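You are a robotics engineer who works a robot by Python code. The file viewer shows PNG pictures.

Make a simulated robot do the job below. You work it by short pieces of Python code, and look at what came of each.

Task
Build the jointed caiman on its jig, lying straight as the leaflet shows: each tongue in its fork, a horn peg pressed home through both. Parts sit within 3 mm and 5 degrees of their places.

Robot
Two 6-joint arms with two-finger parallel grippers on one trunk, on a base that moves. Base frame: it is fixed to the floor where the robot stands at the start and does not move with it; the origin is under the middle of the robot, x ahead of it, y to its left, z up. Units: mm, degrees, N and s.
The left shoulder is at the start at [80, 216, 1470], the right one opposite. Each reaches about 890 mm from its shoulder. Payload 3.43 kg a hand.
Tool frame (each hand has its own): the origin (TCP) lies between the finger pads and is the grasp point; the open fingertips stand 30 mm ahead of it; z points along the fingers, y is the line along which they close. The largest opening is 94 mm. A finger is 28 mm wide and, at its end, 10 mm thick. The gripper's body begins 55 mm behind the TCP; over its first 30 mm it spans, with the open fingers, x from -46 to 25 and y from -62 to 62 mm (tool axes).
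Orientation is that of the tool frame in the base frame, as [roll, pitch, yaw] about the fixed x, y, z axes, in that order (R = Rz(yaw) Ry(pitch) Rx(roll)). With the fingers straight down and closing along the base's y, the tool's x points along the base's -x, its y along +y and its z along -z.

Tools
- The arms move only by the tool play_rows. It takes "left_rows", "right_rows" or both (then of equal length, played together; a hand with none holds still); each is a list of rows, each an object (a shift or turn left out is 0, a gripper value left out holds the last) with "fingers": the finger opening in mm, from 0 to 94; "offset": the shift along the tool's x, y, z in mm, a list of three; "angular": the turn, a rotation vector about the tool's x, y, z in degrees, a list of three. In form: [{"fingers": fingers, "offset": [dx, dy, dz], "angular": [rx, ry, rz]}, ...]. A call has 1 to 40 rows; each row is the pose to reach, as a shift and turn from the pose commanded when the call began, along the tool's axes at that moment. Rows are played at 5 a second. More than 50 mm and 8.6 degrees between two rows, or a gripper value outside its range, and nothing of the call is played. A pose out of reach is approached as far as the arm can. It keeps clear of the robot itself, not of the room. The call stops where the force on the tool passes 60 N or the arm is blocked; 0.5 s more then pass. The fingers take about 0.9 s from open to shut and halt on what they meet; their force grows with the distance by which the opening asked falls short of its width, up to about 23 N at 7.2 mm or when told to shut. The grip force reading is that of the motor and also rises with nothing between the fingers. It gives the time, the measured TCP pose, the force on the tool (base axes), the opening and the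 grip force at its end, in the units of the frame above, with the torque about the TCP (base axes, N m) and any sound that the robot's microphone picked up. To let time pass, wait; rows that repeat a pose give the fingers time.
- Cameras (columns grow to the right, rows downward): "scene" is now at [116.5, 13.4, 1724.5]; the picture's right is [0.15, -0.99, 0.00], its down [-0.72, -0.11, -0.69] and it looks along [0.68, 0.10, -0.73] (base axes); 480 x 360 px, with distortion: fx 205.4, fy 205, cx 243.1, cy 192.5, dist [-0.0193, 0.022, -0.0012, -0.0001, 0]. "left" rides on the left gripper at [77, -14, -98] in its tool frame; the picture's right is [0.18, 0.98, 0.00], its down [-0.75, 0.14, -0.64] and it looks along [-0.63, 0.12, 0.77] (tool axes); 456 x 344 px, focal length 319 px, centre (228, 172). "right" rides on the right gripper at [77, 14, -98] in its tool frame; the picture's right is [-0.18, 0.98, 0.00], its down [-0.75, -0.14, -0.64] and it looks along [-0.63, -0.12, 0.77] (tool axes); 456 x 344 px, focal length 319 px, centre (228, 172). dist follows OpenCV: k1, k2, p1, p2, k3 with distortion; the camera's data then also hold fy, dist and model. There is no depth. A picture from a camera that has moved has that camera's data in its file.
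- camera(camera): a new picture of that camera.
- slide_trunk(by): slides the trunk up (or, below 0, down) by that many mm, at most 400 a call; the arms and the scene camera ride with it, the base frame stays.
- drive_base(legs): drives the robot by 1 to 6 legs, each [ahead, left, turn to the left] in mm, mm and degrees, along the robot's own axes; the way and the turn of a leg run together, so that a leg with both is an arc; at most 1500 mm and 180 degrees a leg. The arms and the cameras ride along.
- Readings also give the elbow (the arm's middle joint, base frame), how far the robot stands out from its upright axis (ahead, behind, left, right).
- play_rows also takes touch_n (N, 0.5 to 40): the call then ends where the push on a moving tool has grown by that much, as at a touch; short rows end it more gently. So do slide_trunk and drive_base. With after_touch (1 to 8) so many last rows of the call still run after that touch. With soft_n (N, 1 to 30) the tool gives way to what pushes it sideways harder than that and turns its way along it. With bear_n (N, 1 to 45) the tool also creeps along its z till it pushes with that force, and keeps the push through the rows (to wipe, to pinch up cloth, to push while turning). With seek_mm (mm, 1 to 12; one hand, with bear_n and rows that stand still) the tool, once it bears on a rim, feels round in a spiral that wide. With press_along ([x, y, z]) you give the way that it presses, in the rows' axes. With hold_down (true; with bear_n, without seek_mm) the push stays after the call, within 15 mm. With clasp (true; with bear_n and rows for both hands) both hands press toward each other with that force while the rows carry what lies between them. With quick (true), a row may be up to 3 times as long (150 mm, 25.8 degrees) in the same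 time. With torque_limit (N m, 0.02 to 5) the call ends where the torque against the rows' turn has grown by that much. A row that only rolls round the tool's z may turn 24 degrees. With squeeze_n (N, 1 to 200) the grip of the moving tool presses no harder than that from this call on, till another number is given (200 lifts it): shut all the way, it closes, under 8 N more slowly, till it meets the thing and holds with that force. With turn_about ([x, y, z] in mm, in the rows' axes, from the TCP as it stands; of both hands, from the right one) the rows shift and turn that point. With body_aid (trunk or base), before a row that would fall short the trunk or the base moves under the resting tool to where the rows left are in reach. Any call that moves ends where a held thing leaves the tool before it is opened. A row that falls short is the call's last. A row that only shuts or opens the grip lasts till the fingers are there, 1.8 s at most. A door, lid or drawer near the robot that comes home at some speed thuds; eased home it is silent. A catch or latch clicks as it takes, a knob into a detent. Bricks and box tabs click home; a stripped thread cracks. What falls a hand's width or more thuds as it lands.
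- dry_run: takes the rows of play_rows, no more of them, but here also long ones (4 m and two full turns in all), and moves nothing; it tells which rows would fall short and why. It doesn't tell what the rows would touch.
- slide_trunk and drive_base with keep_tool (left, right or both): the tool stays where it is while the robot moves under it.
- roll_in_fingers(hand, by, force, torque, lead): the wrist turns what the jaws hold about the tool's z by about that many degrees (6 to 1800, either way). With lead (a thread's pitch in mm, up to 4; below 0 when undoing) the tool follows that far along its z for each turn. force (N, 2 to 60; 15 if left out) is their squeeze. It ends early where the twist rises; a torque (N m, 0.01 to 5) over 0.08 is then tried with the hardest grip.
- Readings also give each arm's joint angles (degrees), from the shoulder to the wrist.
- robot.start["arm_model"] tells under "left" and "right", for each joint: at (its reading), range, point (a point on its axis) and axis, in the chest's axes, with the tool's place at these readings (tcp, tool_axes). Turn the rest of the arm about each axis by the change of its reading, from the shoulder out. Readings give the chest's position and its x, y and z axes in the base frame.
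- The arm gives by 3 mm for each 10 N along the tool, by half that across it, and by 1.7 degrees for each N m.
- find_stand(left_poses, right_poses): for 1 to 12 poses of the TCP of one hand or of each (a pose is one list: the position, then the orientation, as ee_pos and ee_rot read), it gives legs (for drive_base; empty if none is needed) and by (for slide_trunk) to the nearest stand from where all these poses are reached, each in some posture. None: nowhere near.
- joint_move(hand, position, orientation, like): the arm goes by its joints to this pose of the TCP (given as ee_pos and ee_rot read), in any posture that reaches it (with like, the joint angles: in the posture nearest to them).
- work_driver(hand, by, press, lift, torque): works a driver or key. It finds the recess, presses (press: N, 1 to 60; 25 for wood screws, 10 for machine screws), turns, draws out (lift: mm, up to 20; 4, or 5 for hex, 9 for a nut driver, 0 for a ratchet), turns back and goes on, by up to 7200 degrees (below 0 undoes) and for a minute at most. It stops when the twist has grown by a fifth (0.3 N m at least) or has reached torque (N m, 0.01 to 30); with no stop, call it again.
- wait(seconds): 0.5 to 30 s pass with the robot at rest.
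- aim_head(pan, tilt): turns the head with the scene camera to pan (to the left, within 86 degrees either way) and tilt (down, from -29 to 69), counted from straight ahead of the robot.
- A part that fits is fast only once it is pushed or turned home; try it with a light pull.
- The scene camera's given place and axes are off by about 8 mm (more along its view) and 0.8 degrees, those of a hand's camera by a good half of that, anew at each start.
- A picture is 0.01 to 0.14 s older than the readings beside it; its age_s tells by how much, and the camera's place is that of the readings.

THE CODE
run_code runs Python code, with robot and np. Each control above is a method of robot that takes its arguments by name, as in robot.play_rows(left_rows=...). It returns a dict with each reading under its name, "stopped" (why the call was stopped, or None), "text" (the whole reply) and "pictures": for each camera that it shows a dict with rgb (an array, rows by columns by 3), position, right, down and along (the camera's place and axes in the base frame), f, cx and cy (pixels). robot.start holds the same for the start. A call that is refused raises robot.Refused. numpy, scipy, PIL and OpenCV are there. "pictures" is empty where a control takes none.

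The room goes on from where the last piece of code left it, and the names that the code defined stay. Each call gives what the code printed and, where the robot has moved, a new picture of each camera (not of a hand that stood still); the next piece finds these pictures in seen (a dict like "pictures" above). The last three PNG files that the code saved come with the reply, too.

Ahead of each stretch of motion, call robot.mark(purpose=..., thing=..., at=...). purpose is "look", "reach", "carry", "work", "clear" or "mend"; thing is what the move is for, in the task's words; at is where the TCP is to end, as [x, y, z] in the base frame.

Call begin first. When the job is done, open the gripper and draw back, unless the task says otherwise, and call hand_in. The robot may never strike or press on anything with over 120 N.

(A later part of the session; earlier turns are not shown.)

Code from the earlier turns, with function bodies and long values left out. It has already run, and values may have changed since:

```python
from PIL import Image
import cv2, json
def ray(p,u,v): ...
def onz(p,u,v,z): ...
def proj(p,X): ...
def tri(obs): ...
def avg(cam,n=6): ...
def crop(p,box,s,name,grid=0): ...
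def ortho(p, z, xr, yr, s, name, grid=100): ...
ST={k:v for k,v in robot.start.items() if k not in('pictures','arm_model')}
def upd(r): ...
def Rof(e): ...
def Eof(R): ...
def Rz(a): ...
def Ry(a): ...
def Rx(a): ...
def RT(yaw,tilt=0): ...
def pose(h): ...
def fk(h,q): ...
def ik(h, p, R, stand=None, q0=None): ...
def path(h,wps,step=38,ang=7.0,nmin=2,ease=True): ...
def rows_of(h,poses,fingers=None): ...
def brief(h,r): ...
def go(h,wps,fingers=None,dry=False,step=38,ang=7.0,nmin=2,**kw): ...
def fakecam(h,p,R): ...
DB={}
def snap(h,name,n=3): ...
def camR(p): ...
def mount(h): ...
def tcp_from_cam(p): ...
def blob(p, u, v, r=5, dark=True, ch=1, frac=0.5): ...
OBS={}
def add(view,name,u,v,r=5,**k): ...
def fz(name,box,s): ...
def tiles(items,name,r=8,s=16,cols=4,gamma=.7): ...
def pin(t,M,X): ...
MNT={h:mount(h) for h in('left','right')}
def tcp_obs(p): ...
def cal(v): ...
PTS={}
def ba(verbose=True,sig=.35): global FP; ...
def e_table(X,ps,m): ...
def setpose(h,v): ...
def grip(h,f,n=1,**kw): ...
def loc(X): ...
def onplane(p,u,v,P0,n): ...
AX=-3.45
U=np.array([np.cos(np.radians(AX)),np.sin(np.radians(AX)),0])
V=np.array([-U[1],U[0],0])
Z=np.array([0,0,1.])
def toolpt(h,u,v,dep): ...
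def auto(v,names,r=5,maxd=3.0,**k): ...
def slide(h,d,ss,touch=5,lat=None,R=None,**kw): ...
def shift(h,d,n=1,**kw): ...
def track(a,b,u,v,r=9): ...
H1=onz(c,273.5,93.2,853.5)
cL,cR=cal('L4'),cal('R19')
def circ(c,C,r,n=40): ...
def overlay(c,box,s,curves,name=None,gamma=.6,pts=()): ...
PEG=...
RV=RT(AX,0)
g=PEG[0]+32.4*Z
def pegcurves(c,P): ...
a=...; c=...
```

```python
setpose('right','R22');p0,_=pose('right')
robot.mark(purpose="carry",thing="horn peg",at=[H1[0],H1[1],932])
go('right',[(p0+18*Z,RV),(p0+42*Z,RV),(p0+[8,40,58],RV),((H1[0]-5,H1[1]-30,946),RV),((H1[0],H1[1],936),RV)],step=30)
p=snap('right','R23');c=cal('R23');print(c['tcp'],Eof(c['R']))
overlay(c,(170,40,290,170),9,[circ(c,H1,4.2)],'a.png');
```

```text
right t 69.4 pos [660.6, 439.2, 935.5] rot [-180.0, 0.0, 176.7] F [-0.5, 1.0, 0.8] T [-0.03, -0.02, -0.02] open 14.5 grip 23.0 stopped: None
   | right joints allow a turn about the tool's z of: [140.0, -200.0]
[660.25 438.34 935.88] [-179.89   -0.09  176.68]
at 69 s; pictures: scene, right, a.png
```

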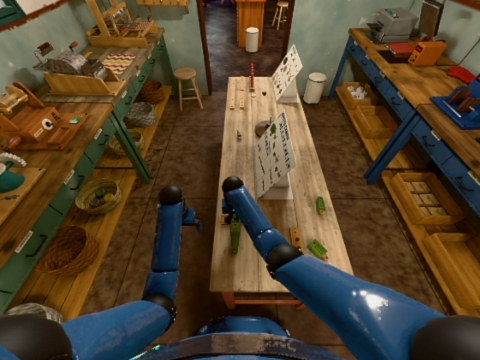

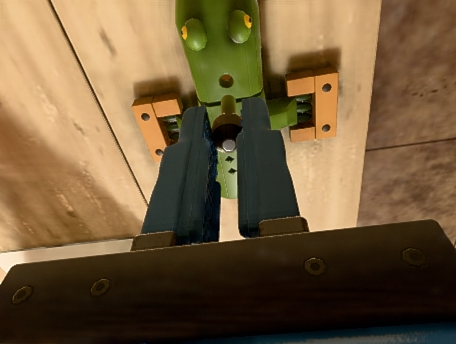

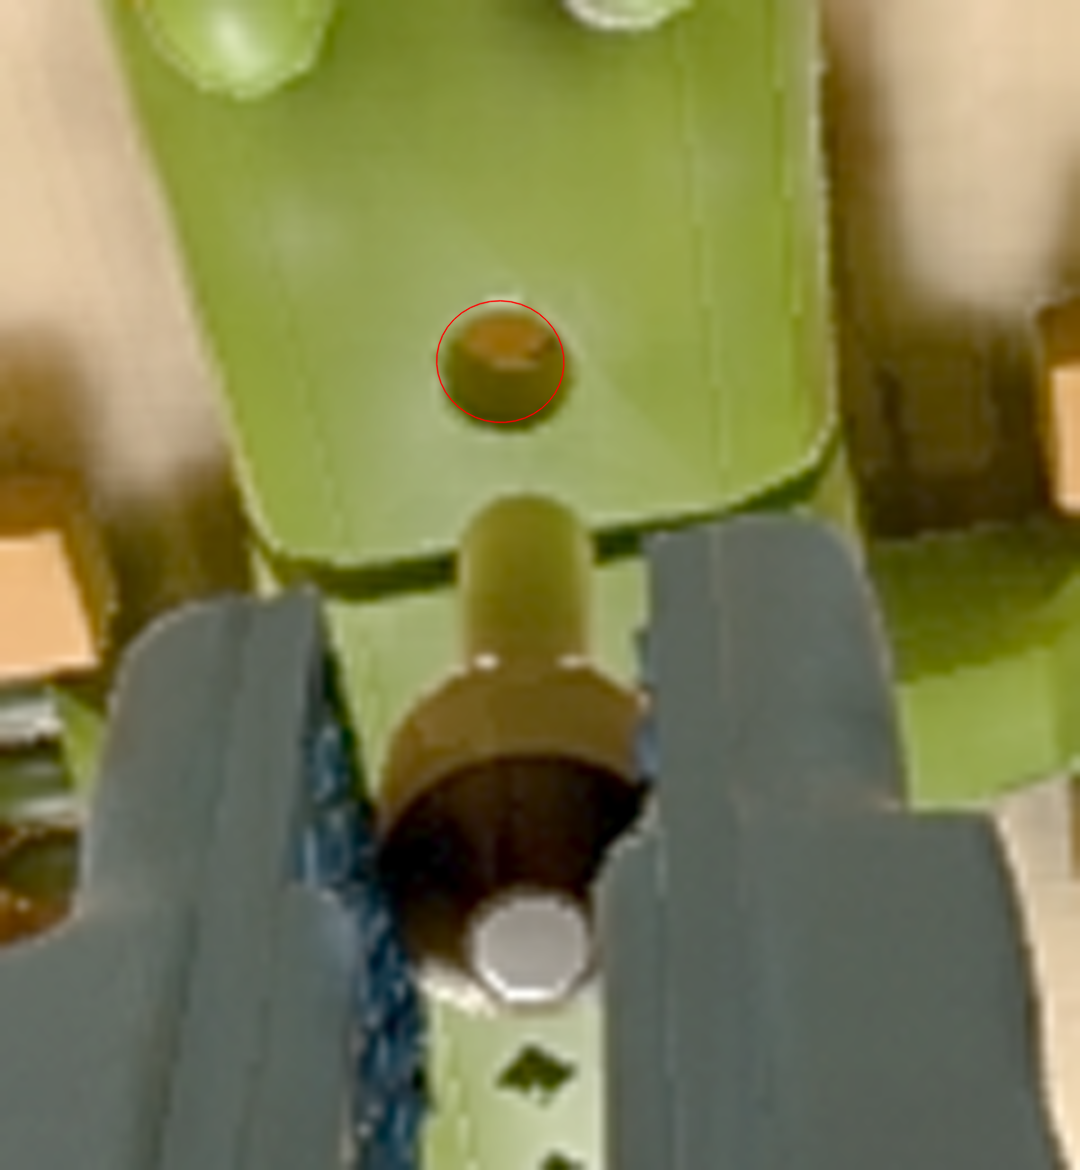

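```python
auto('R23',['jB','jC','jD','jA'],r=6,ch=0,maxd=2.5);ba(False)
c=cal('R23');hb=blob(DB['R23'],226,80.7,10);print(hb,onz(c,226,80.6,853.5),c['tcp'])
def toolcam(v):
    p=DB[v];t,M=MNT[p['hand']]
    return dict(rgb=p['rgb'],position=t,right=M[:,0],down=M[:,1],along=M[:,2],f=319.1,cx=228,cy=172)
tc=toolcam('R23')
ims=[]
for x,y,zb,L in [(-0.3,0,33,26),(-0.3,0,33,29),(-0.3,0,33,32)]:
    ims.append(overlay(tc,(205,70,250,160),10,[circ(tc,(x,y,zb),7.75),circ(tc,(x,y,zb-9.6),7.75),circ(tc,(x,y,zb-13.8),3.2),circ(tc,(x,y,zb+L),3.9),circ(tc,(x,y,zb+L/2),3.9)]))
Image.fromarray(np.hstack(ims)).save('a.png')
```

```text
R23 [('jB', [2.0, 1.5]), ('jC', [0.4, 0.2]), ('jD', [0.5, -0.0]), ('jA', [0.3, 0.8])]
(array([225.83,  80.96]), np.float64(14.5), np.float64(13.375)) [658.01 436.3  853.5 ] [659.87 438.04 935.87]
at 69 s; pictures: a.png
```

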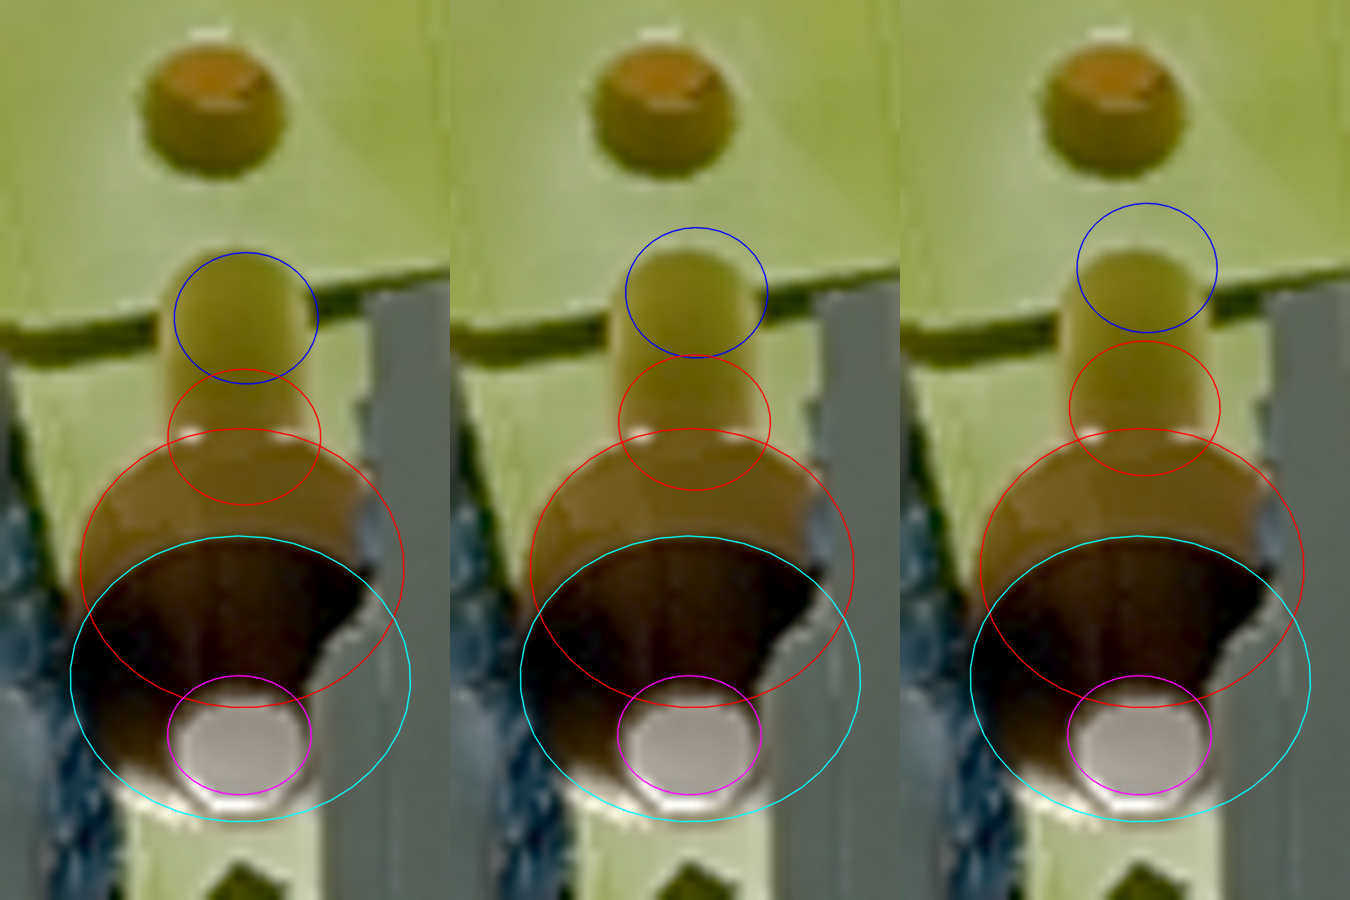

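```python
TIP=np.array([-0.3,-0.6,63.])
setpose('right','R23')
H1=np.array([658.0,436.3,853.5])
go('right',[(H1+5.5*Z-RV@TIP,RV)],step=6)
p=snap('right','R24');c=cal('R24');print(c['tcp'],Eof(c['R']),'tip',c['tcp']+c['R']@TIP)
overlay(c,(195,60,260,130),14,[circ(c,H1,4.2),circ(c,c['tcp']+c['R']@(TIP-[0,0,3.7]),3.9)],'a.png');
```

```text
right t 70.8 pos [657.1, 436.2, 921.2] rot [-179.9, 0.0, 176.3] F [0.3, 0.5, 0.6] T [-0.01, -0.02, 0.02] open 14.5 grip 23.0 stopped: None
   | right joints allow a turn about the tool's z of: [140.0, -200.0]
[656.97 435.72 922.21] [-179.88    0.09  176.26] tip [657.32 434.97 859.21]
at 71 s; pictures: scene, right, a.png
```

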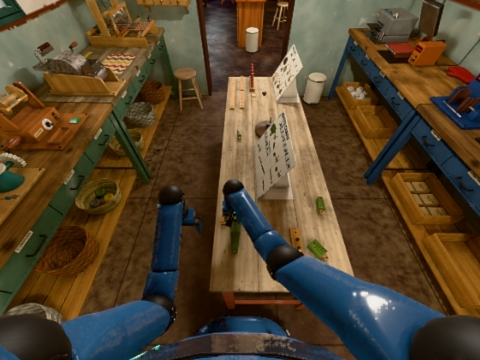

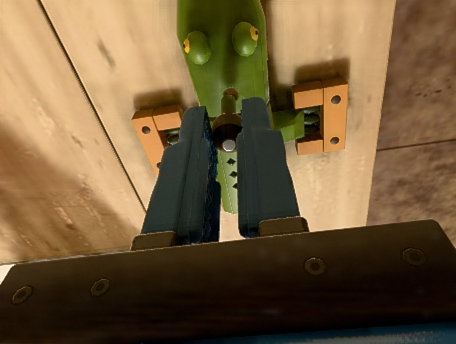

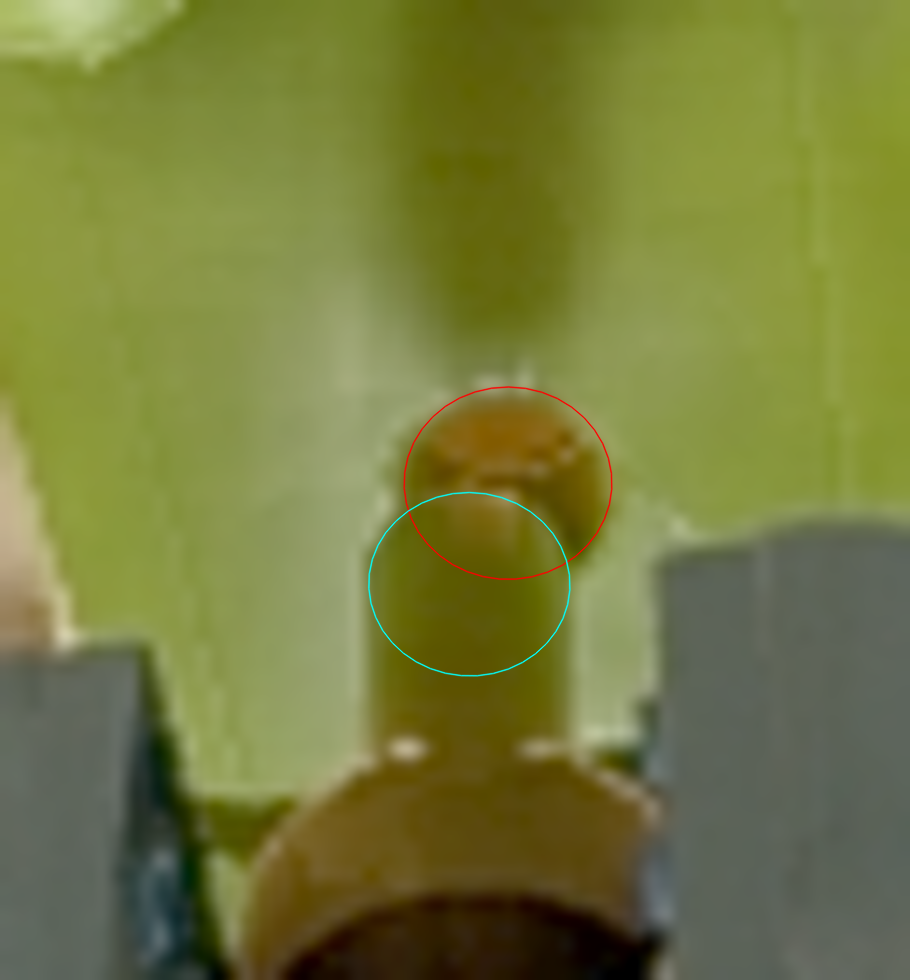

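```python
setpose('right','R24')
robot.mark(purpose="work",thing="horn peg",at=[658,436.6,886.5])
r=slide('right',-Z,[1.5,3,5,7,9,12,15,18,20,22,24,26,28,30,32,34,35.5],touch=8,lat=[.7,.6,0])
p=snap('right','R25');c=cal('R25');print(c['tcp'],Eof(c['R']),'tip',c['tcp']+c['R']@TIP)
overlay(c,(185,60,275,165),9,[circ(c,H1,4.2)],'a.png');
```

```text
right t 74.2 pos [656.5, 435.8, 896.3] rot [-179.9, -0.1, 176.3] F [-0.6, 0.1, -0.3] T [0.0, -0.01, -0.04] open 14.5 grip 23.1 stopped: stopped in row 15 (right hand): the force on the tool changed by as much as was asked; the commanded pose now lies on the row's line, as far along as the tool got
   | right joints allow a turn about the tool's z of: [140.0, -200.0]
   | stopped in row 15 (right hand): the force on the tool changed by as much as was asked; the commanded pose now lies on the row's line, as far along as the tool got
[656.94 435.63 896.66] [-179.86   -0.04  176.29] tip [657.14 434.86 833.66]
at 74 s; pictures: scene, right, a.png
```

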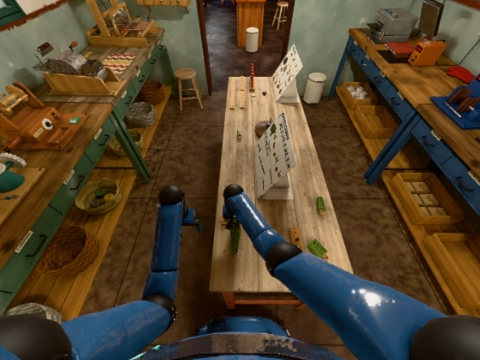

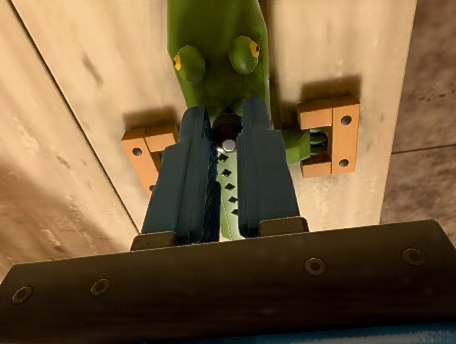

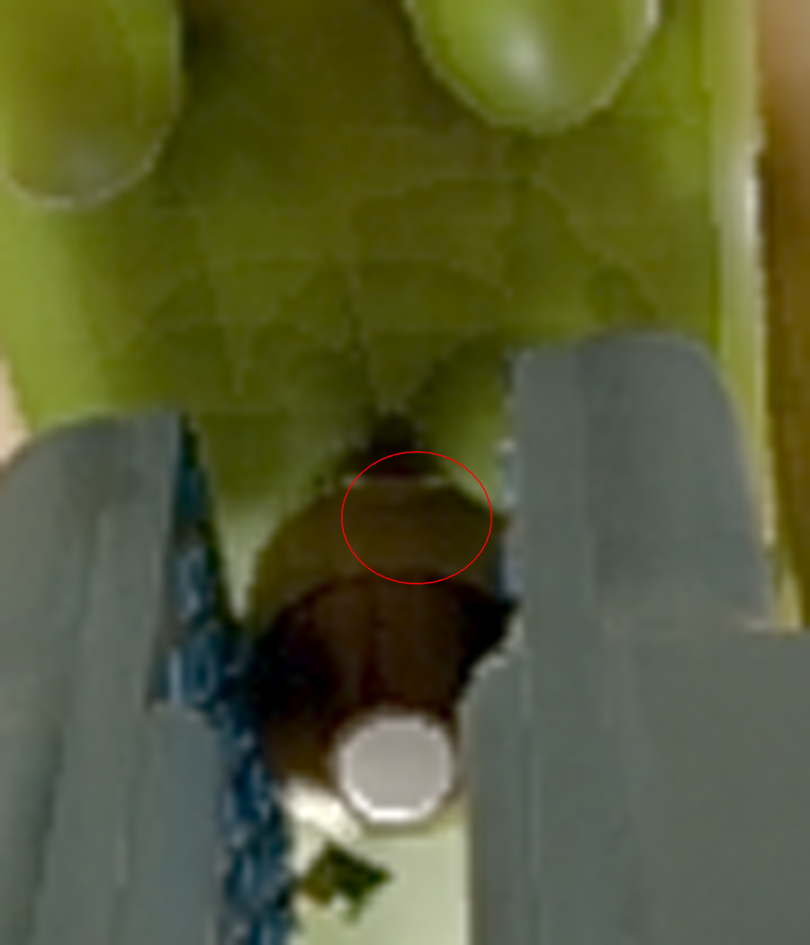

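```python
setpose('right','R25')
r=slide('right',-Z,list(np.arange(1.5,20.1,1.5)),touch=24)
p=snap('right','R26');c=cal('R26');print(c['tcp'],Eof(c['R']),'tip',c['tcp']+c['R']@TIP)
a=overlay(c,(185,60,275,165),7,[circ(c,H1,4.2)]);b=overlay(cal('R25'),(185,60,275,165),7,[]);Image.fromarray(np.hstack([b,a])).save('a.png')
```

```text
right t 77.2 pos [657.4, 435.6, 885.3] rot [-179.8, 0.3, 176.4] F [-2.7, -3.3, 16.2] T [-0.13, 0.07, 0.0] open 14.5 grip 22.9 stopped: None
   | right joints allow a turn about the tool's z of: [140.0, -200.0]
   | heard: snap
[657.47 435.46 886.02] [-179.85    0.3   176.34] tip [658.05 434.65 823.03]
at 77 s; pictures: scene, right, a.png
```

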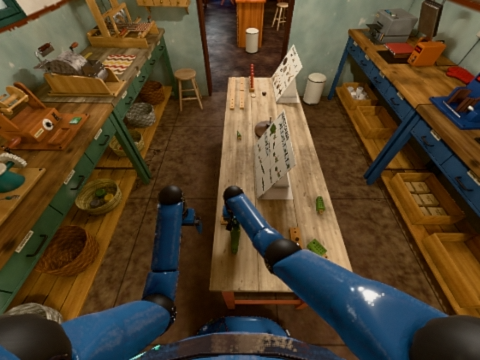

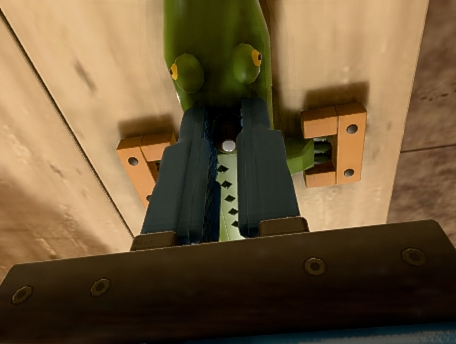

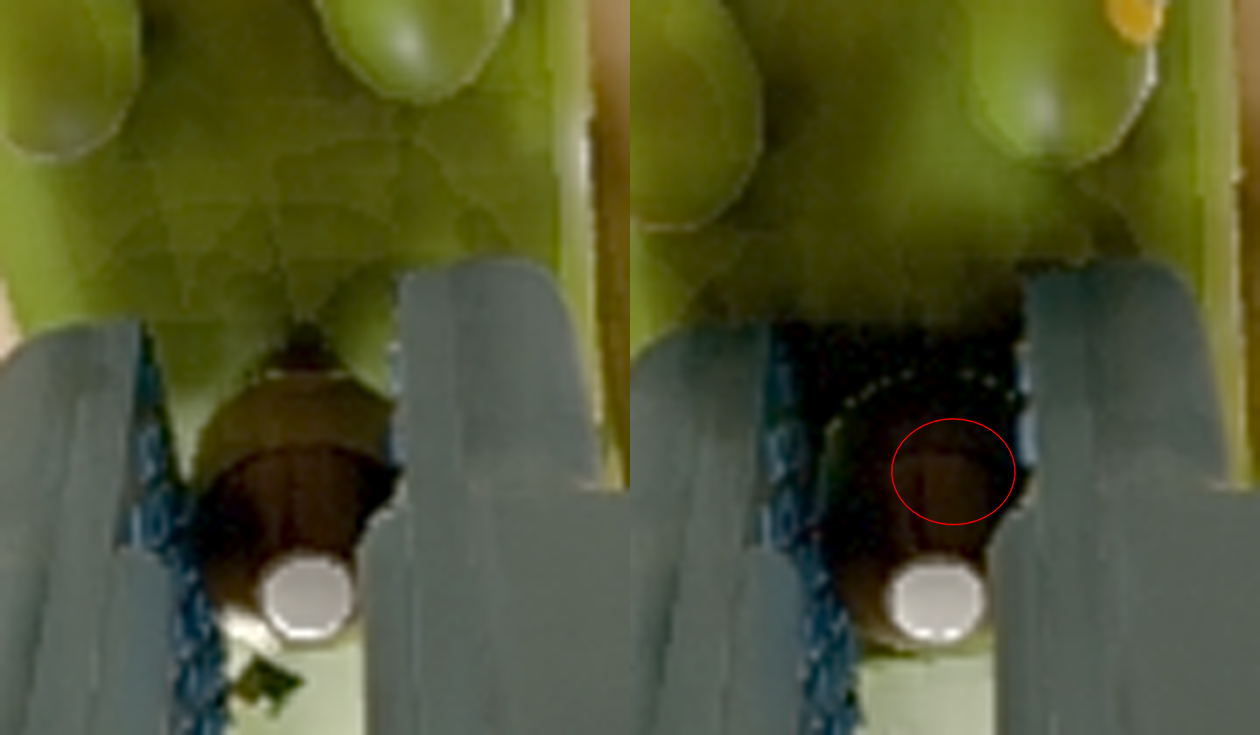

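```python
robot.mark(purpose="work",thing="horn peg",at=[657.5,435.8,888.5])
p0,R0=pose('right')
rows=rows_of('right',[(p0+Z*s,R0) for s in (4,8,10,11,11.8,11.8,11.8)])
r=upd(robot.play_rows(right_rows=rows));brief('right',r)
p=snap('right','R27');c=cal('R27');print(c['tcp'],Eof(c['R']))
for nm,u,v in [('eyeA',176,73),('eyeB',255,59),('jigC',351,130),('jigD',348,173),('jigA',131,161),('diamond',227,184),('pegtop',229,146)]:
    print(nm,track('R26','R27',u,v,7)-[u,v])
```

```text
right t 78.7 pos [656.8, 436.5, 888.6] rot [-179.9, 0.1, 176.3] F [0.6, 1.2, -1.8] T [0.0, -0.04, 0.0] open 14.5 grip 23.2 stopped: None
   | left_mean force: [0.52, -0.17, -0.02]
   | right_mean force: [0.24, 0.0, -1.25]
   | right joints allow a turn about the tool's z of: [140.0, -200.0]
[657.07 436.04 888.51] [-179.89    0.13  176.27]
eyeA [ 0.38 -0.17]
eyeB [ 0.42 -0.48]
jigC [-1.9  -2.25]
jigD [-1.54 -2.49]
jigA [ 0.68 -2.43]
diamond [-0.21 -0.19]
pegtop [0.04 0.04]
at 79 s; pictures: scene
```

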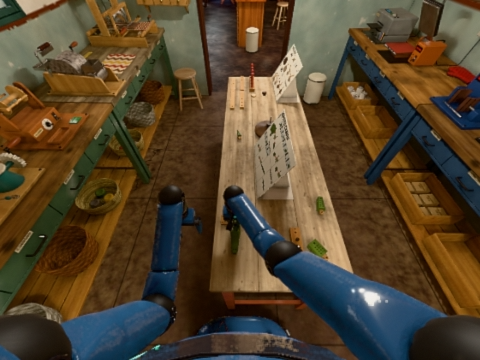

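```python
bax=(PTS['b_hole']-PTS['bd2'])*[1,1,0];bax/=np.linalg.norm(bax);BY=np.degrees(np.arctan2(bax[1],bax[0]));print('belly yaw',BY,PTS['b_hole'],PTS['bd0'],PTS['bd2'])
def feas(h,p,R,q0=None):
    ok=[cz for cz in range(1150,1510,10) if ik(h,p,R,(*ST['robot x, y, heading'],cz),q0)[1]<.3]
    return (ok[0],ok[-1]) if ok else None
gb=PTS['b_hole']-bax*34;gb[2]=855
for nm,p,R in [('belly pick',gb,RT(BY,12)),('belly lift',gb+70*Z,RT(BY,12)),('belly place',(788,428,855),RT(AX,12)),('belly start',(822,426,855),RT(AX,12)),('belly start20',(818,426,855),RT(AX,20)),('peg pick',PEG[1]+32.5*Z,RV),('peg lift',PEG[1]+64*Z,RV),('hole2',(743,431,882),RV),('hole2 up',(743,431,935),RV),('tail',(748,2,854),RT(-9,0))]:
    print(nm,feas('right',p,R))
p0,R0=pose('right')
rows=rows_of('right',[(p0-Z*2.6,R0)]*2);rows[1]['fingers']=30.
robot.mark(purpose="clear",thing="horn peg",at=[650,420,930])
r=upd(robot.play_rows(right_rows=rows));brief('right',r)
p0,R0=pose('right')
go('right',[(p0+25*Z,RV),((648,410,945),RV)],step=28)
snap('right','R28')
crop(DB['R28'],(200,0,380,220),5,'a.png',10)
```

```text
belly yaw 33.285327225873196 [547.64  93.03 853.59] [534.43  84.27 853.63] [516.02  72.27 853.71]
belly pick (1280, 1500)
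belly lift (1350, 1500)
belly place (1150, 1340)
belly start (1150, 1270)
belly start20 (1150, 1330)
peg pick (1350, 1500)
peg lift (1380, 1500)
hole2 (1180, 1380)
hole2 up (1230, 1430)
tail (1150, 1340)
right t 79.6 pos [655.8, 436.8, 886.8] rot [-179.9, 0.1, 176.3] F [-0.1, 0.0, 0.1] T [0.0, 0.01, -0.02] open 29.6 grip 0.0 stopped: None
   | right joints allow a turn about the tool's z of: [140.0, -200.0]
right t 80.9 pos [648.0, 409.0, 943.2] rot [180.0, 0.1, 176.3] F [0.4, 0.7, 0.0] T [0.0, 0.0, -0.04] open 29.6 grip 0.1 stopped: None
   | right joints allow a turn about the tool's z of: [140.0, -190.0]
at 81 s; pictures: scene, right, a.png
```

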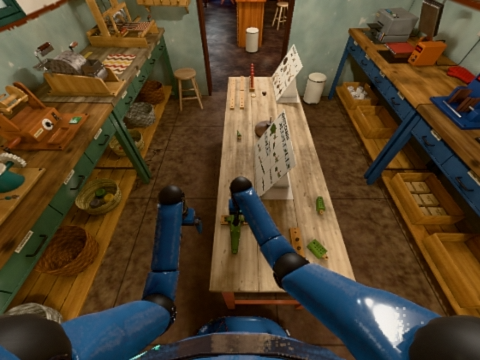

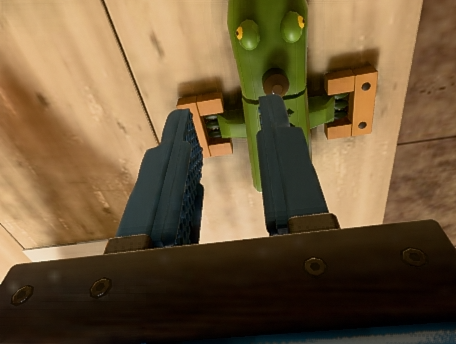

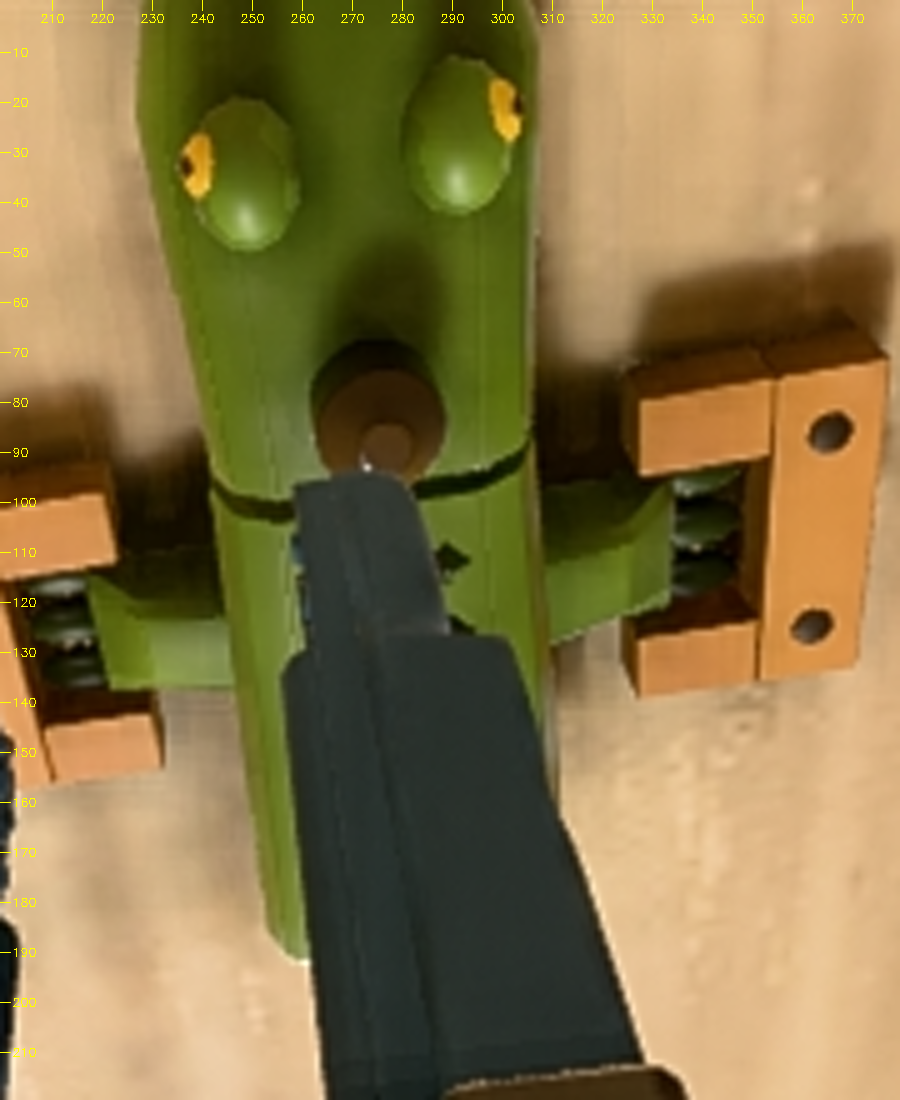

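```python
TB=22
RB=RT(BY,TB)
gb=PTS['b_hole']-bax*38;gb[2]=855.5
setpose('right','R28')
robot.mark(purpose="reach",thing="caiman belly",at=gb.tolist())
go('right',[((545,150,950),RT(22,15)),(gb-22*bax+48*Z,RB)],fingers=72)
p=snap('right','R29');c=cal('R29');print(c['tcp'],Eof(c['R']))
overlay(c,(130,0,330,220),5,[circ(c,PTS['b_hole'],4.2)],'a.png',gamma=.9);
```

```text
right t 83.8 pos [499.9, 61.1, 901.4] rot [179.7, 21.9, -146.7] F [0.8, -0.8, 1.0] T [0.0, 0.01, 0.02] open 71.7 grip 0.0 stopped: None
   | right joints allow a turn about the tool's z of: [240.0, -100.0]
[499.38  60.67 901.43] [ 179.66   21.95 -146.65]
at 84 s; pictures: scene, right, a.png
```

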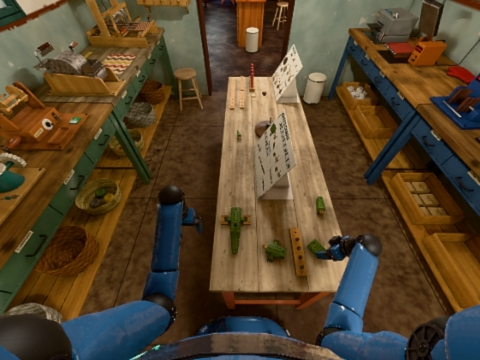

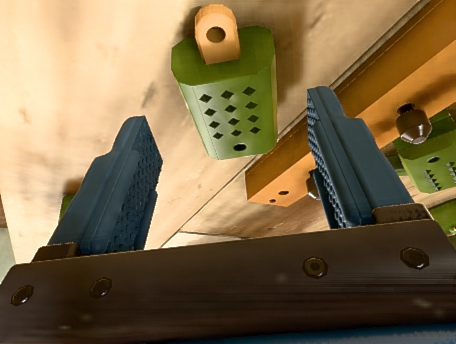

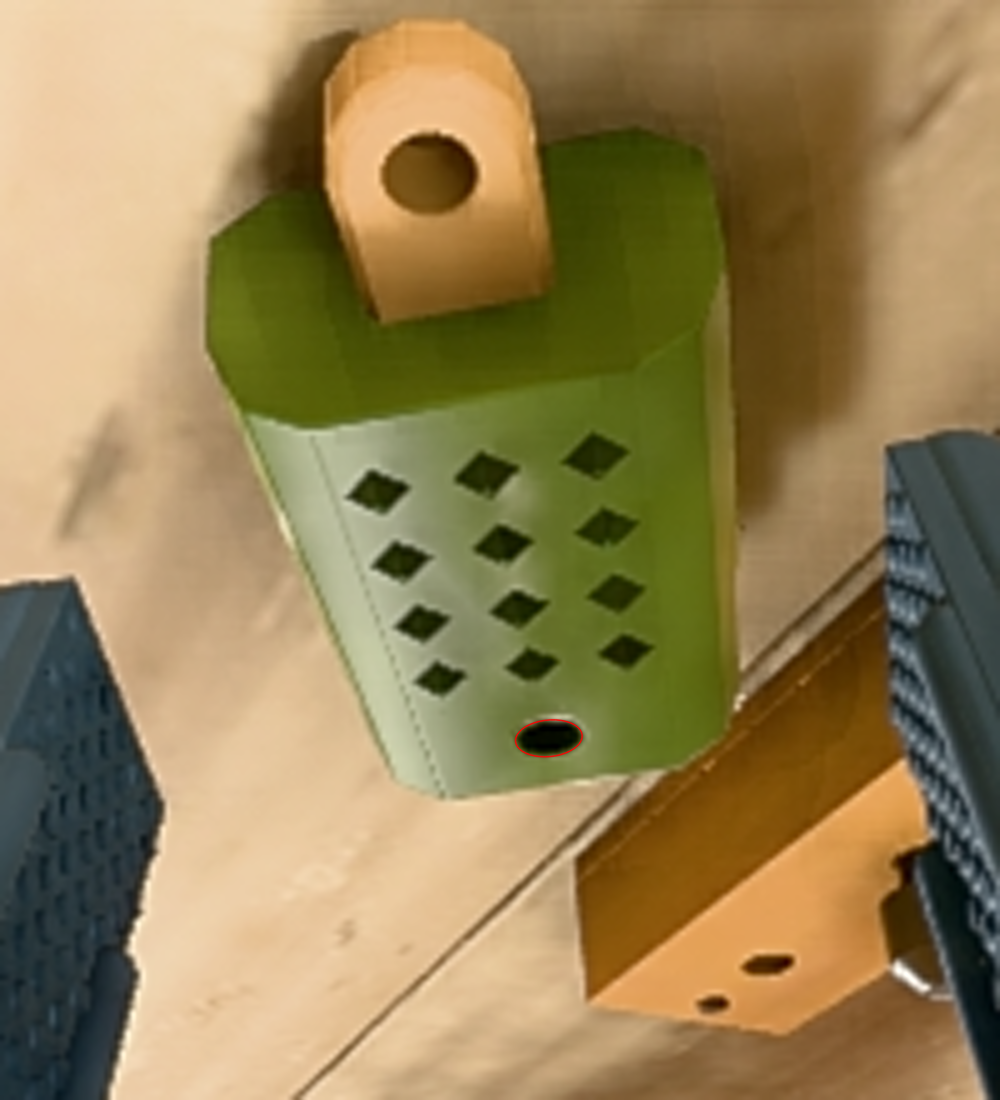

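```python
BD=['bd0','bd1','bd2','bd3','bd4']
auto('R29',BD+['b_hole'],r=8);add('R29','b_tongue',215.4,34.2,r=13,ch=0)
print(OBS['b_tongue'])
ba(False);c=cal('R29');bt=onz(c,*OBS['b_tongue']['R29'],840.8);print(bt,PTS['b_hole'])
bax=(PTS['b_hole']-bt)*[1,1,0];print(np.linalg.norm(bax));bax/=np.linalg.norm(bax);BY=np.degrees(np.arctan2(bax[1],bax[0]));print(BY)
RB=RT(BY,TB);gb=PTS['b_hole']-bax*37;gb[2]=856
setpose('right','R29')
go('right',[(gb-4*bax+16*Z,RB),(gb,RB)],fingers=68,step=14)
p=snap('right','R30');c=cal('R30');print(gb,c['tcp'],Eof(c['R']))
grip('right',0)
p=snap('right','R31');c=cal('R31');print(c['tcp'],Eof(c['R']))
a=overlay(cal('R30'),(140,0,320,220),4,[circ(cal('R30'),PTS['b_hole'],4.2),circ(cal('R30'),bt,4.2)],gamma=.9)
b=overlay(c,(140,0,320,220),4,[circ(c,PTS['b_hole'],4.2),circ(c,bt,4.2)],gamma=.9);Image.fromarray(np.hstack([a,b])).save('a.png')
```

```text
R29 [('bd0', [0.6, -0.2]), ('bd1', [0.5, -0.1]), ('bd2', [0.5, -0.4]), ('bd3', [0.8, 0.6]), ('bd4', [0.5, -0.1]), ('b_hole', [0.1, -0.0])]
{'R29': (215.6938315367183, 34.50824937220555)}
[485.7   52.56 840.8 ] [547.61  93.06 853.53]
73.97694144105317
33.19950270551046
right t 85.1 pos [517.7, 72.1, 857.5] rot [-179.6, 22.0, -146.3] F [-0.1, -0.1, 0.5] T [0.02, 0.0, 0.01] open 67.4 grip 0.1 stopped: None
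   | right joints allow a turn about the tool's z of: [240.0, -100.0]
[516.64  72.8  856.  ] [517.24  71.69 857.44] [-179.63   22.01 -146.33]
right t 86.4 pos [517.5, 71.2, 856.8] rot [-179.6, 21.9, -146.3] F [-0.7, 0.3, 0.1] T [0.01, 0.01, 0.03] open 51.3 grip 23.0 stopped: None
   | left_mean force: [-0.05, 0.07, -0.02]
   | right_mean force: [-0.12, -0.09, -0.13]
   | right joints allow a turn about the tool's z of: [240.0, -100.0]
[518.34  71.12 857.4 ] [-179.67   21.95 -146.33]
at 86 s; pictures: scene, right, a.png
```

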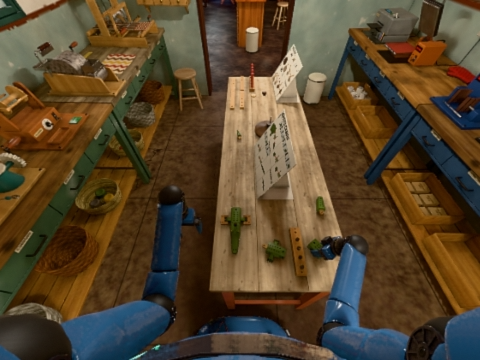

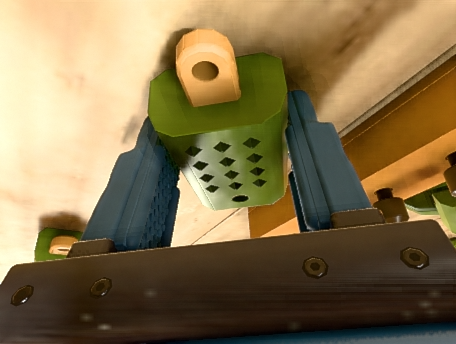

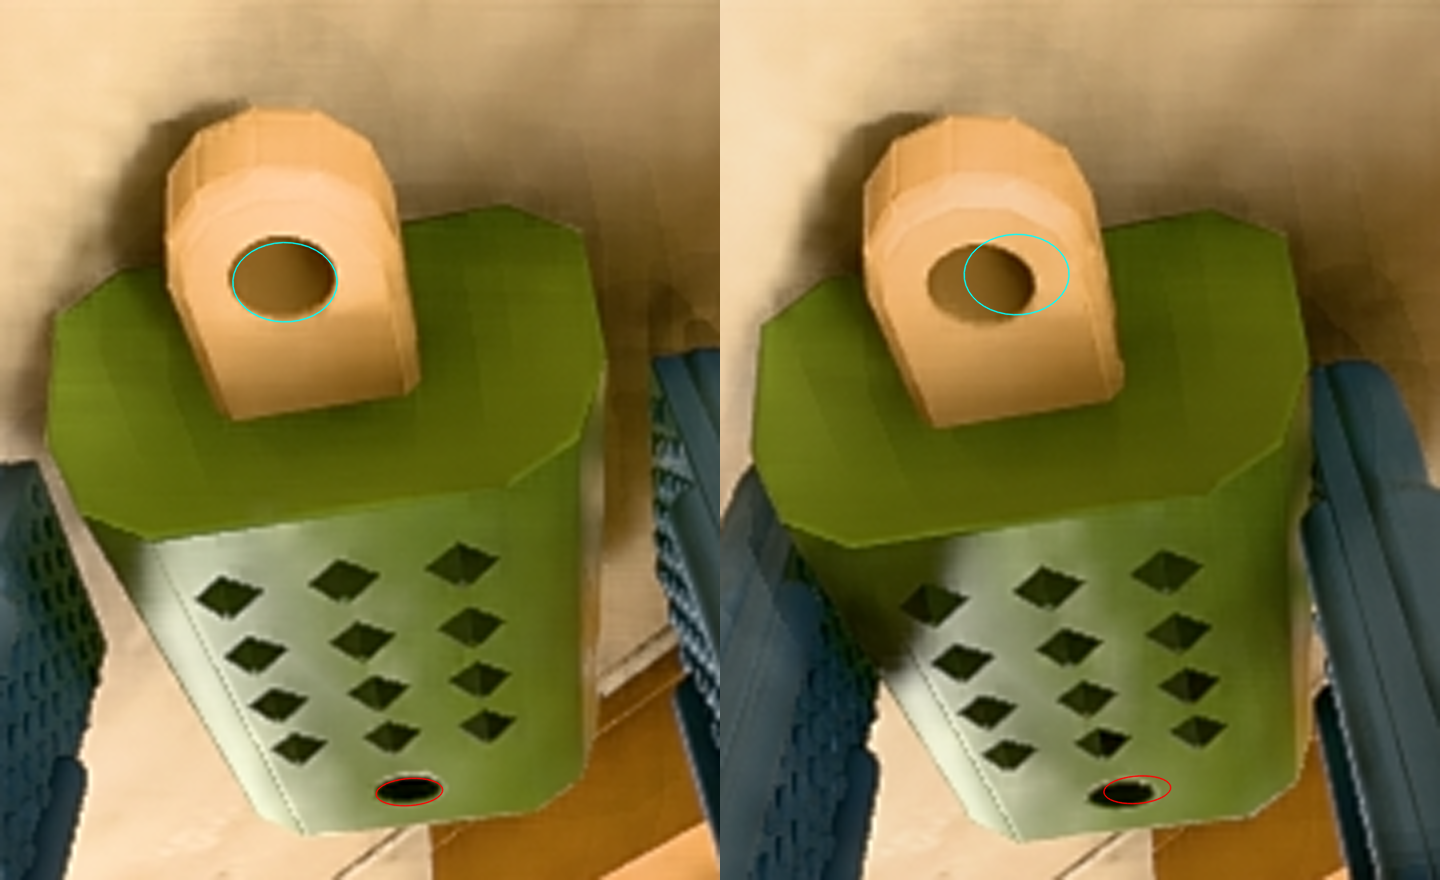

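```python
def ell(p,u,v,a,b,ch=0,n=48,dark=True):
    # fit an ellipse to the strongest edge round (u,v), half axes about a,b
    g=cv2.GaussianBlur(p['rgb'].astype(np.float32)[...,ch] if ch<3 else p['rgb'].astype(np.float32).mean(2),(0,0),.5)
    for it in range(3):
        th=np.linspace(0,2*np.pi,n,endpoint=False);s=np.linspace(.65,1.35,41)
        X=(u+a*np.outer(np.cos(th),s)).astype(np.float32);Y=(v+b*np.outer(np.sin(th),s)).astype(np.float32)
        d=np.gradient(cv2.remap(g,X,Y,cv2.INTER_CUBIC),axis=1)*(1 if dark else -1)
        k=d.argmax(1);q=np.stack([X[np.arange(n),k],Y[np.arange(n),k]],1)
        for j in range(3):
            (cu,cv_),(w,h),an=cv2.fitEllipse(q)
            t=np.radians(an);e=(q-[cu,cv_])@np.array([[np.cos(t),-np.sin(t)],[np.sin(t),np.cos(t)]])
            res=np.abs(np.hypot(e[:,0]/w*2,e[:,1]/h*2)-1);q=q[res<=max(np.percentile(res,85),.04)]
        u,v=cu,cv_
    return np.array([u,v]),w,h
e30=ell(DB['R30'],210.3,68.5,13,10);e31=ell(DB['R31'],204.7,70.5,13,10);h30=ell(DB['R30'],241.7,197.2,8,3.5,1);h31=ell(DB['R31'],240,198,8,3.5,1)
print(e30,e31,h30,h31)
add('R30','b_tongue',*e30[0],r=0);add('R30','b_hole',*h30[0],r=0);auto('R30',BD,r=10)
ba(False);print(PTS['b_tongue'],PTS['b_hole'])
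print('bg shift',track('R30','R31',382,195,9)-[382,195],track('R30','R31',58,245,9)-[58,245])
c=cal('R30');c['rgb']=DB['R31']['rgb']
bt=onz(c,*e31[0],PTS['b_tongue'][2]);bh=onz(c,*h31[0],PTS['b_hole'][2])
yw=np.degrees(np.arctan2(*(bh-bt)[1::-1]));print(bt,bh,yw,np.linalg.norm((bh-bt)[:2]))
BT=c['R'].T@(bt-c['tcp']);BH=c['R'].T@(bh-c['tcp']);RPB=Rz(AX-yw)@c['R'];ZB=c['tcp'][2];print(BT,BH,Eof(RPB),ZB)
setpose('right','R31');p0,R0=pose('right')
robot.mark(purpose="carry",thing="caiman belly",at=[790,428,857])
go('right',[(p0+35*Z,R0),(p0+[25,15,90],RT(25,TB)),((640,190,990),RPB)],step=36)
snap('right','R32');print(ell(DB['R32'],204.7,70.5,13,10),ell(DB['R32'],240,198,8,3.5,1))
r=upd(robot.drive_base(legs=[[8,105,0]]));print(r['text'])
snap('right','R33');
```

```text
(array([210.1 ,  68.88]), 20.470584869384766, 26.533870697021484) (array([204.68,  70.63]), 20.13410186767578, 27.023595809936523) (array([241.52, 196.95]), 6.156637668609619, 15.458052635192871) (array([239.94, 198.22]), 6.454372882843018, 16.254840850830078)
R30 [('bd0', [0.2, -0.2]), ('bd1', [-0.1, -0.2]), ('bd2', [-0.0, -0.3]), ('bd3', [0.3, 0.2]), ('bd4', [0.3, -0.2])]
[486.88  52.95 839.01] [547.6   93.01 853.36]
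bg shift [-17.34   1.33] [16.06  3.44]
[488.24  51.49 839.01] [549.09  92.76 853.36] 34.14590928071051 73.52751783001142
[39.82 -0.68  3.75] [-33.72   0.03  18.  ] [-179.63   22.01  176.07] 857.4070416200595
right t 88.6 pos [638.7, 190.0, 991.3] rot [-179.8, 22.0, 175.9] F [-0.8, 0.1, -0.6] T [-0.01, -0.03, -0.02] open 51.3 grip 22.5 stopped: None
   | right joints allow a turn about the tool's z of: [170.0, -170.0]
(array([204.63,  70.89]), 20.114591598510742, 27.128076553344727) (array([240.19, 198.31]), 6.778275012969971, 17.26186180114746)
time_s: 93.6
left_ee_pos: [606.8, 718.7, 980.8]
left_ee_rot: [-180.0, 0.3, 175.9]
left_force: [-0.1, 0.4, -0.4]
left_ft_torque: [0.0, 0.02, -0.02]
left_opening: 94.1
left_grip_force: 0.1
left_joint angles: [0.8, 8.1, 0.0, 101.0, 0.0, -108.9, -1.3]
left_elbow: [291.5, 731.3, 1113.8]
right_ee_pos: [651.4, 278.3, 991.7]
right_ee_rot: [-179.6, 22.0, 175.8]
right_force: [-0.2, 0.1, -0.9]
right_ft_torque: [0.02, 0.01, 0.02]
right_opening: 51.3
right_grip_force: 22.6
right_joint angles: [-0.3, 7.4, 0.0, 101.2, -0.7, -86.7, 0.8]
right_elbow: [260.9, 302.8, 1113.1]
trunk travel left (down, up): [-801.0, 39.0]
robot x, y, heading: [113.2, 530.7, -3.4]
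stands out: [578.0, 397.0, 362.0, 348.0]
chest position: [112.4, 527.1, 1468.8]
chest axes: [[0.9981, -0.0622, -0.0003], [0.0622, 0.9981, 0.0001], [0.0003, -0.0001, 1.0]]
head pan, tilt: [-0.1, 54.1]
stops so far: 4
stopped in leg 1: the robot was blocked (the scanner: something stands in the base's way); the commanded pose is now the measured one
at 94 s; pictures: scene, right, left
```

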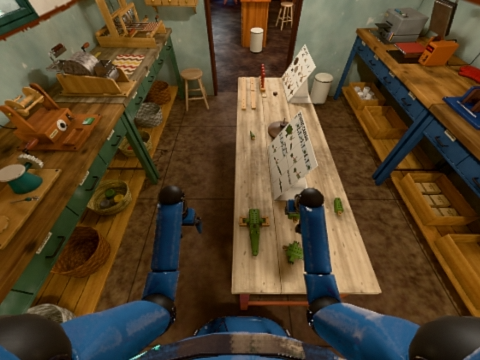

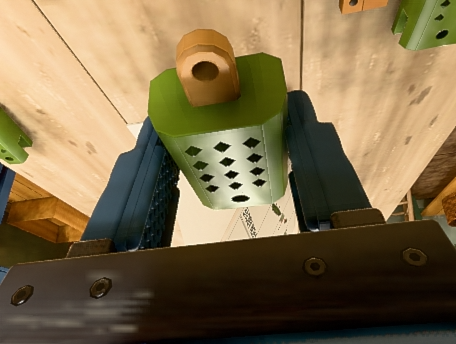

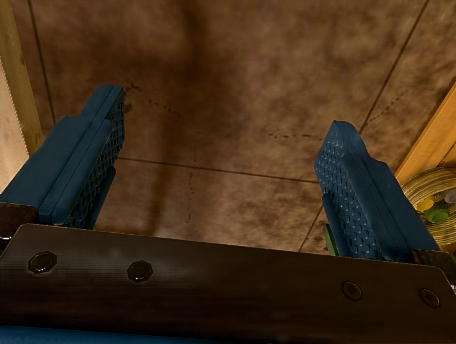

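```python
c=cal('R30')
print('front edge',[((onz(c,u,v,853.4)-PTS['b_hole'])@bax) for u,v in [(178,135),(267.5,121.3)]],[(z,(onz(c,*e30[0],z)-PTS['b_hole'])@bax) for z in (839,840,841)])
robot.mark(purpose="carry",thing="caiman belly",at=[815,426,860])
r=upd(robot.slide_trunk(by=-82));brief('right',r)
print(feas('right',(818,426,856),RPB),ST['chest position'])
go('right',[((742,392,905),RPB)])
p=snap('right','R34');c=cal('R34');print(c['tcp'],Eof(c['R']))
overlay(c,(230,0,400,110),6,[circ(c,PTS['c_hole'],4.2)],'a.png',gamma=.9);
```

```text
front edge [np.float64(-58.87594369120159), np.float64(-59.55645738070504)] [(839, np.float64(-72.76233458577737)), (840, np.float64(-73.68933599381732)), (841, np.float64(-74.61633740185724))]
right t 95.1 pos [652.6, 277.8, 910.8] rot [-179.6, 22.0, 175.8] F [0.1, 0.3, -0.5] T [0.0, 0.02, -0.01] open 51.3 grip 22.6 stopped: None
(1150, 1410) [111.7, 528.3, 1389.0]
right t 96.7 pos [738.8, 393.1, 903.1] rot [-179.7, 22.0, 175.9] F [-0.6, -0.5, -0.2] T [-0.03, 0.06, 0.04] open 51.3 grip 22.4 stopped: None
   | right joints allow a turn about the tool's z of: [150.0, -180.0]
[739.48 392.69 903.87] [-179.65   22.02  175.87]
at 97 s; pictures: scene, right, left, a.png
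```

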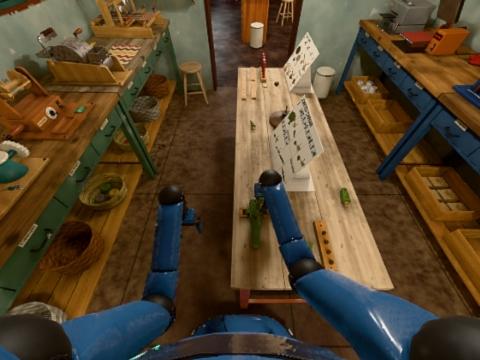

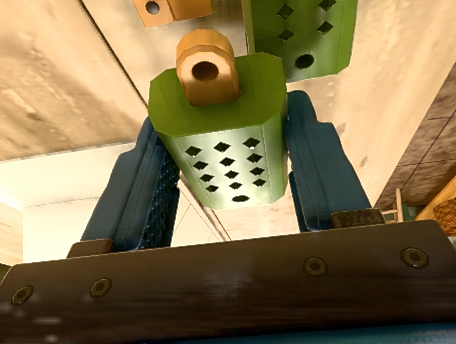

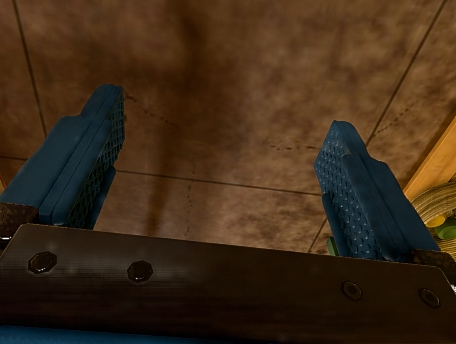

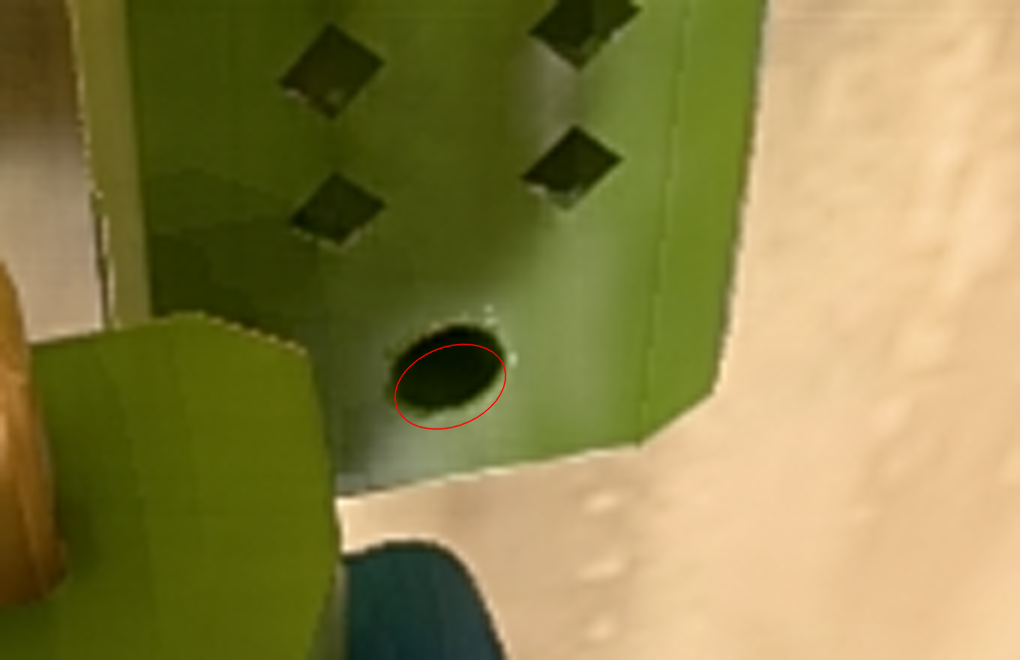

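```python
ZTG=840.4
c=cal('R30');bt=onz(c,*e31[0],ZTG);yw=np.degrees(np.arctan2(*(bh-bt)[1::-1]));BT=c['R'].T@(bt-c['tcp']);print(yw,BT)
auto('R34',['jB'],r=7,ch=0,maxd=5);ba(False)
c=cal('R34');e=ell(DB['R34'],304,61,9.5,7,1);H2=onz(c,*e[0],853.0);print(e,H2,c['tcp'])
d1=onz(c,285.7,34.5,853.2);d2=onz(c,325,27.3,853.2);d3=onz(c,284.7,11.5,853.2);d4=onz(c,326.8,3,853.2)
print((d1+d2)/2,(d3+d4)/2,np.degrees(np.arctan2(*(d2-d1)[1::-1]))-90,'rear edge',onz(c,287,82.3,853),onz(c,336,73.5,853))
print(onz(c,*blob(DB['R34'],153,7.5,7,ch=0)[0],PTS['jB'][2]),PTS['jB'])
RPB=Rz(AX-yw)@cal('R30')['R']
Pm=H2-RPB@BT;Pm[2]=ZB;print(Pm)
setpose('right','R34')
go('right',[(Pm+26*U-8*V+30*Z,RPB),(Pm+31*U+5*Z,RPB)],step=24)
p=snap('right','R35');c=cal('R35');print(c['tcp'],Eof(c['R']),'tongue',c['tcp']+c['R']@BT)
overlay(c,(110,0,310,150),5,[circ(c,H2,4.2)],'a.png',gamma=.9);
```

```text
33.9191278846839 [40.5  -0.41  1.98]
R34 [('jB', [-0.9, -2.0])]
(array([304.2 ,  60.97]), 13.06755542755127, 19.75654411315918) [741.65 430.96 853.  ] [739.9  392.76 904.09]
[725.33 431.88 853.2 ] [714.63 432.36 853.2 ] -3.738547375075939 rear edge [752.98 422.23 853.  ] [753.99 445.62 853.  ]
[712.49 368.24 829.93] [712.81 368.23 829.93]
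[778.41 428.99 857.41]
right t 98.4 pos [808.5, 428.6, 862.3] rot [-179.6, 21.8, 176.4] F [0.7, -0.4, -1.8] T [-0.01, 0.01, 0.02] open 51.3 grip 22.9 stopped: None
   | right joints allow a turn about the tool's z of: [150.0, -190.0]
[808.26 428.1  862.25] [-179.63   21.87  176.39] tongue [771.46 430.01 845.33]
at 98 s; pictures: scene, right, a.png
```

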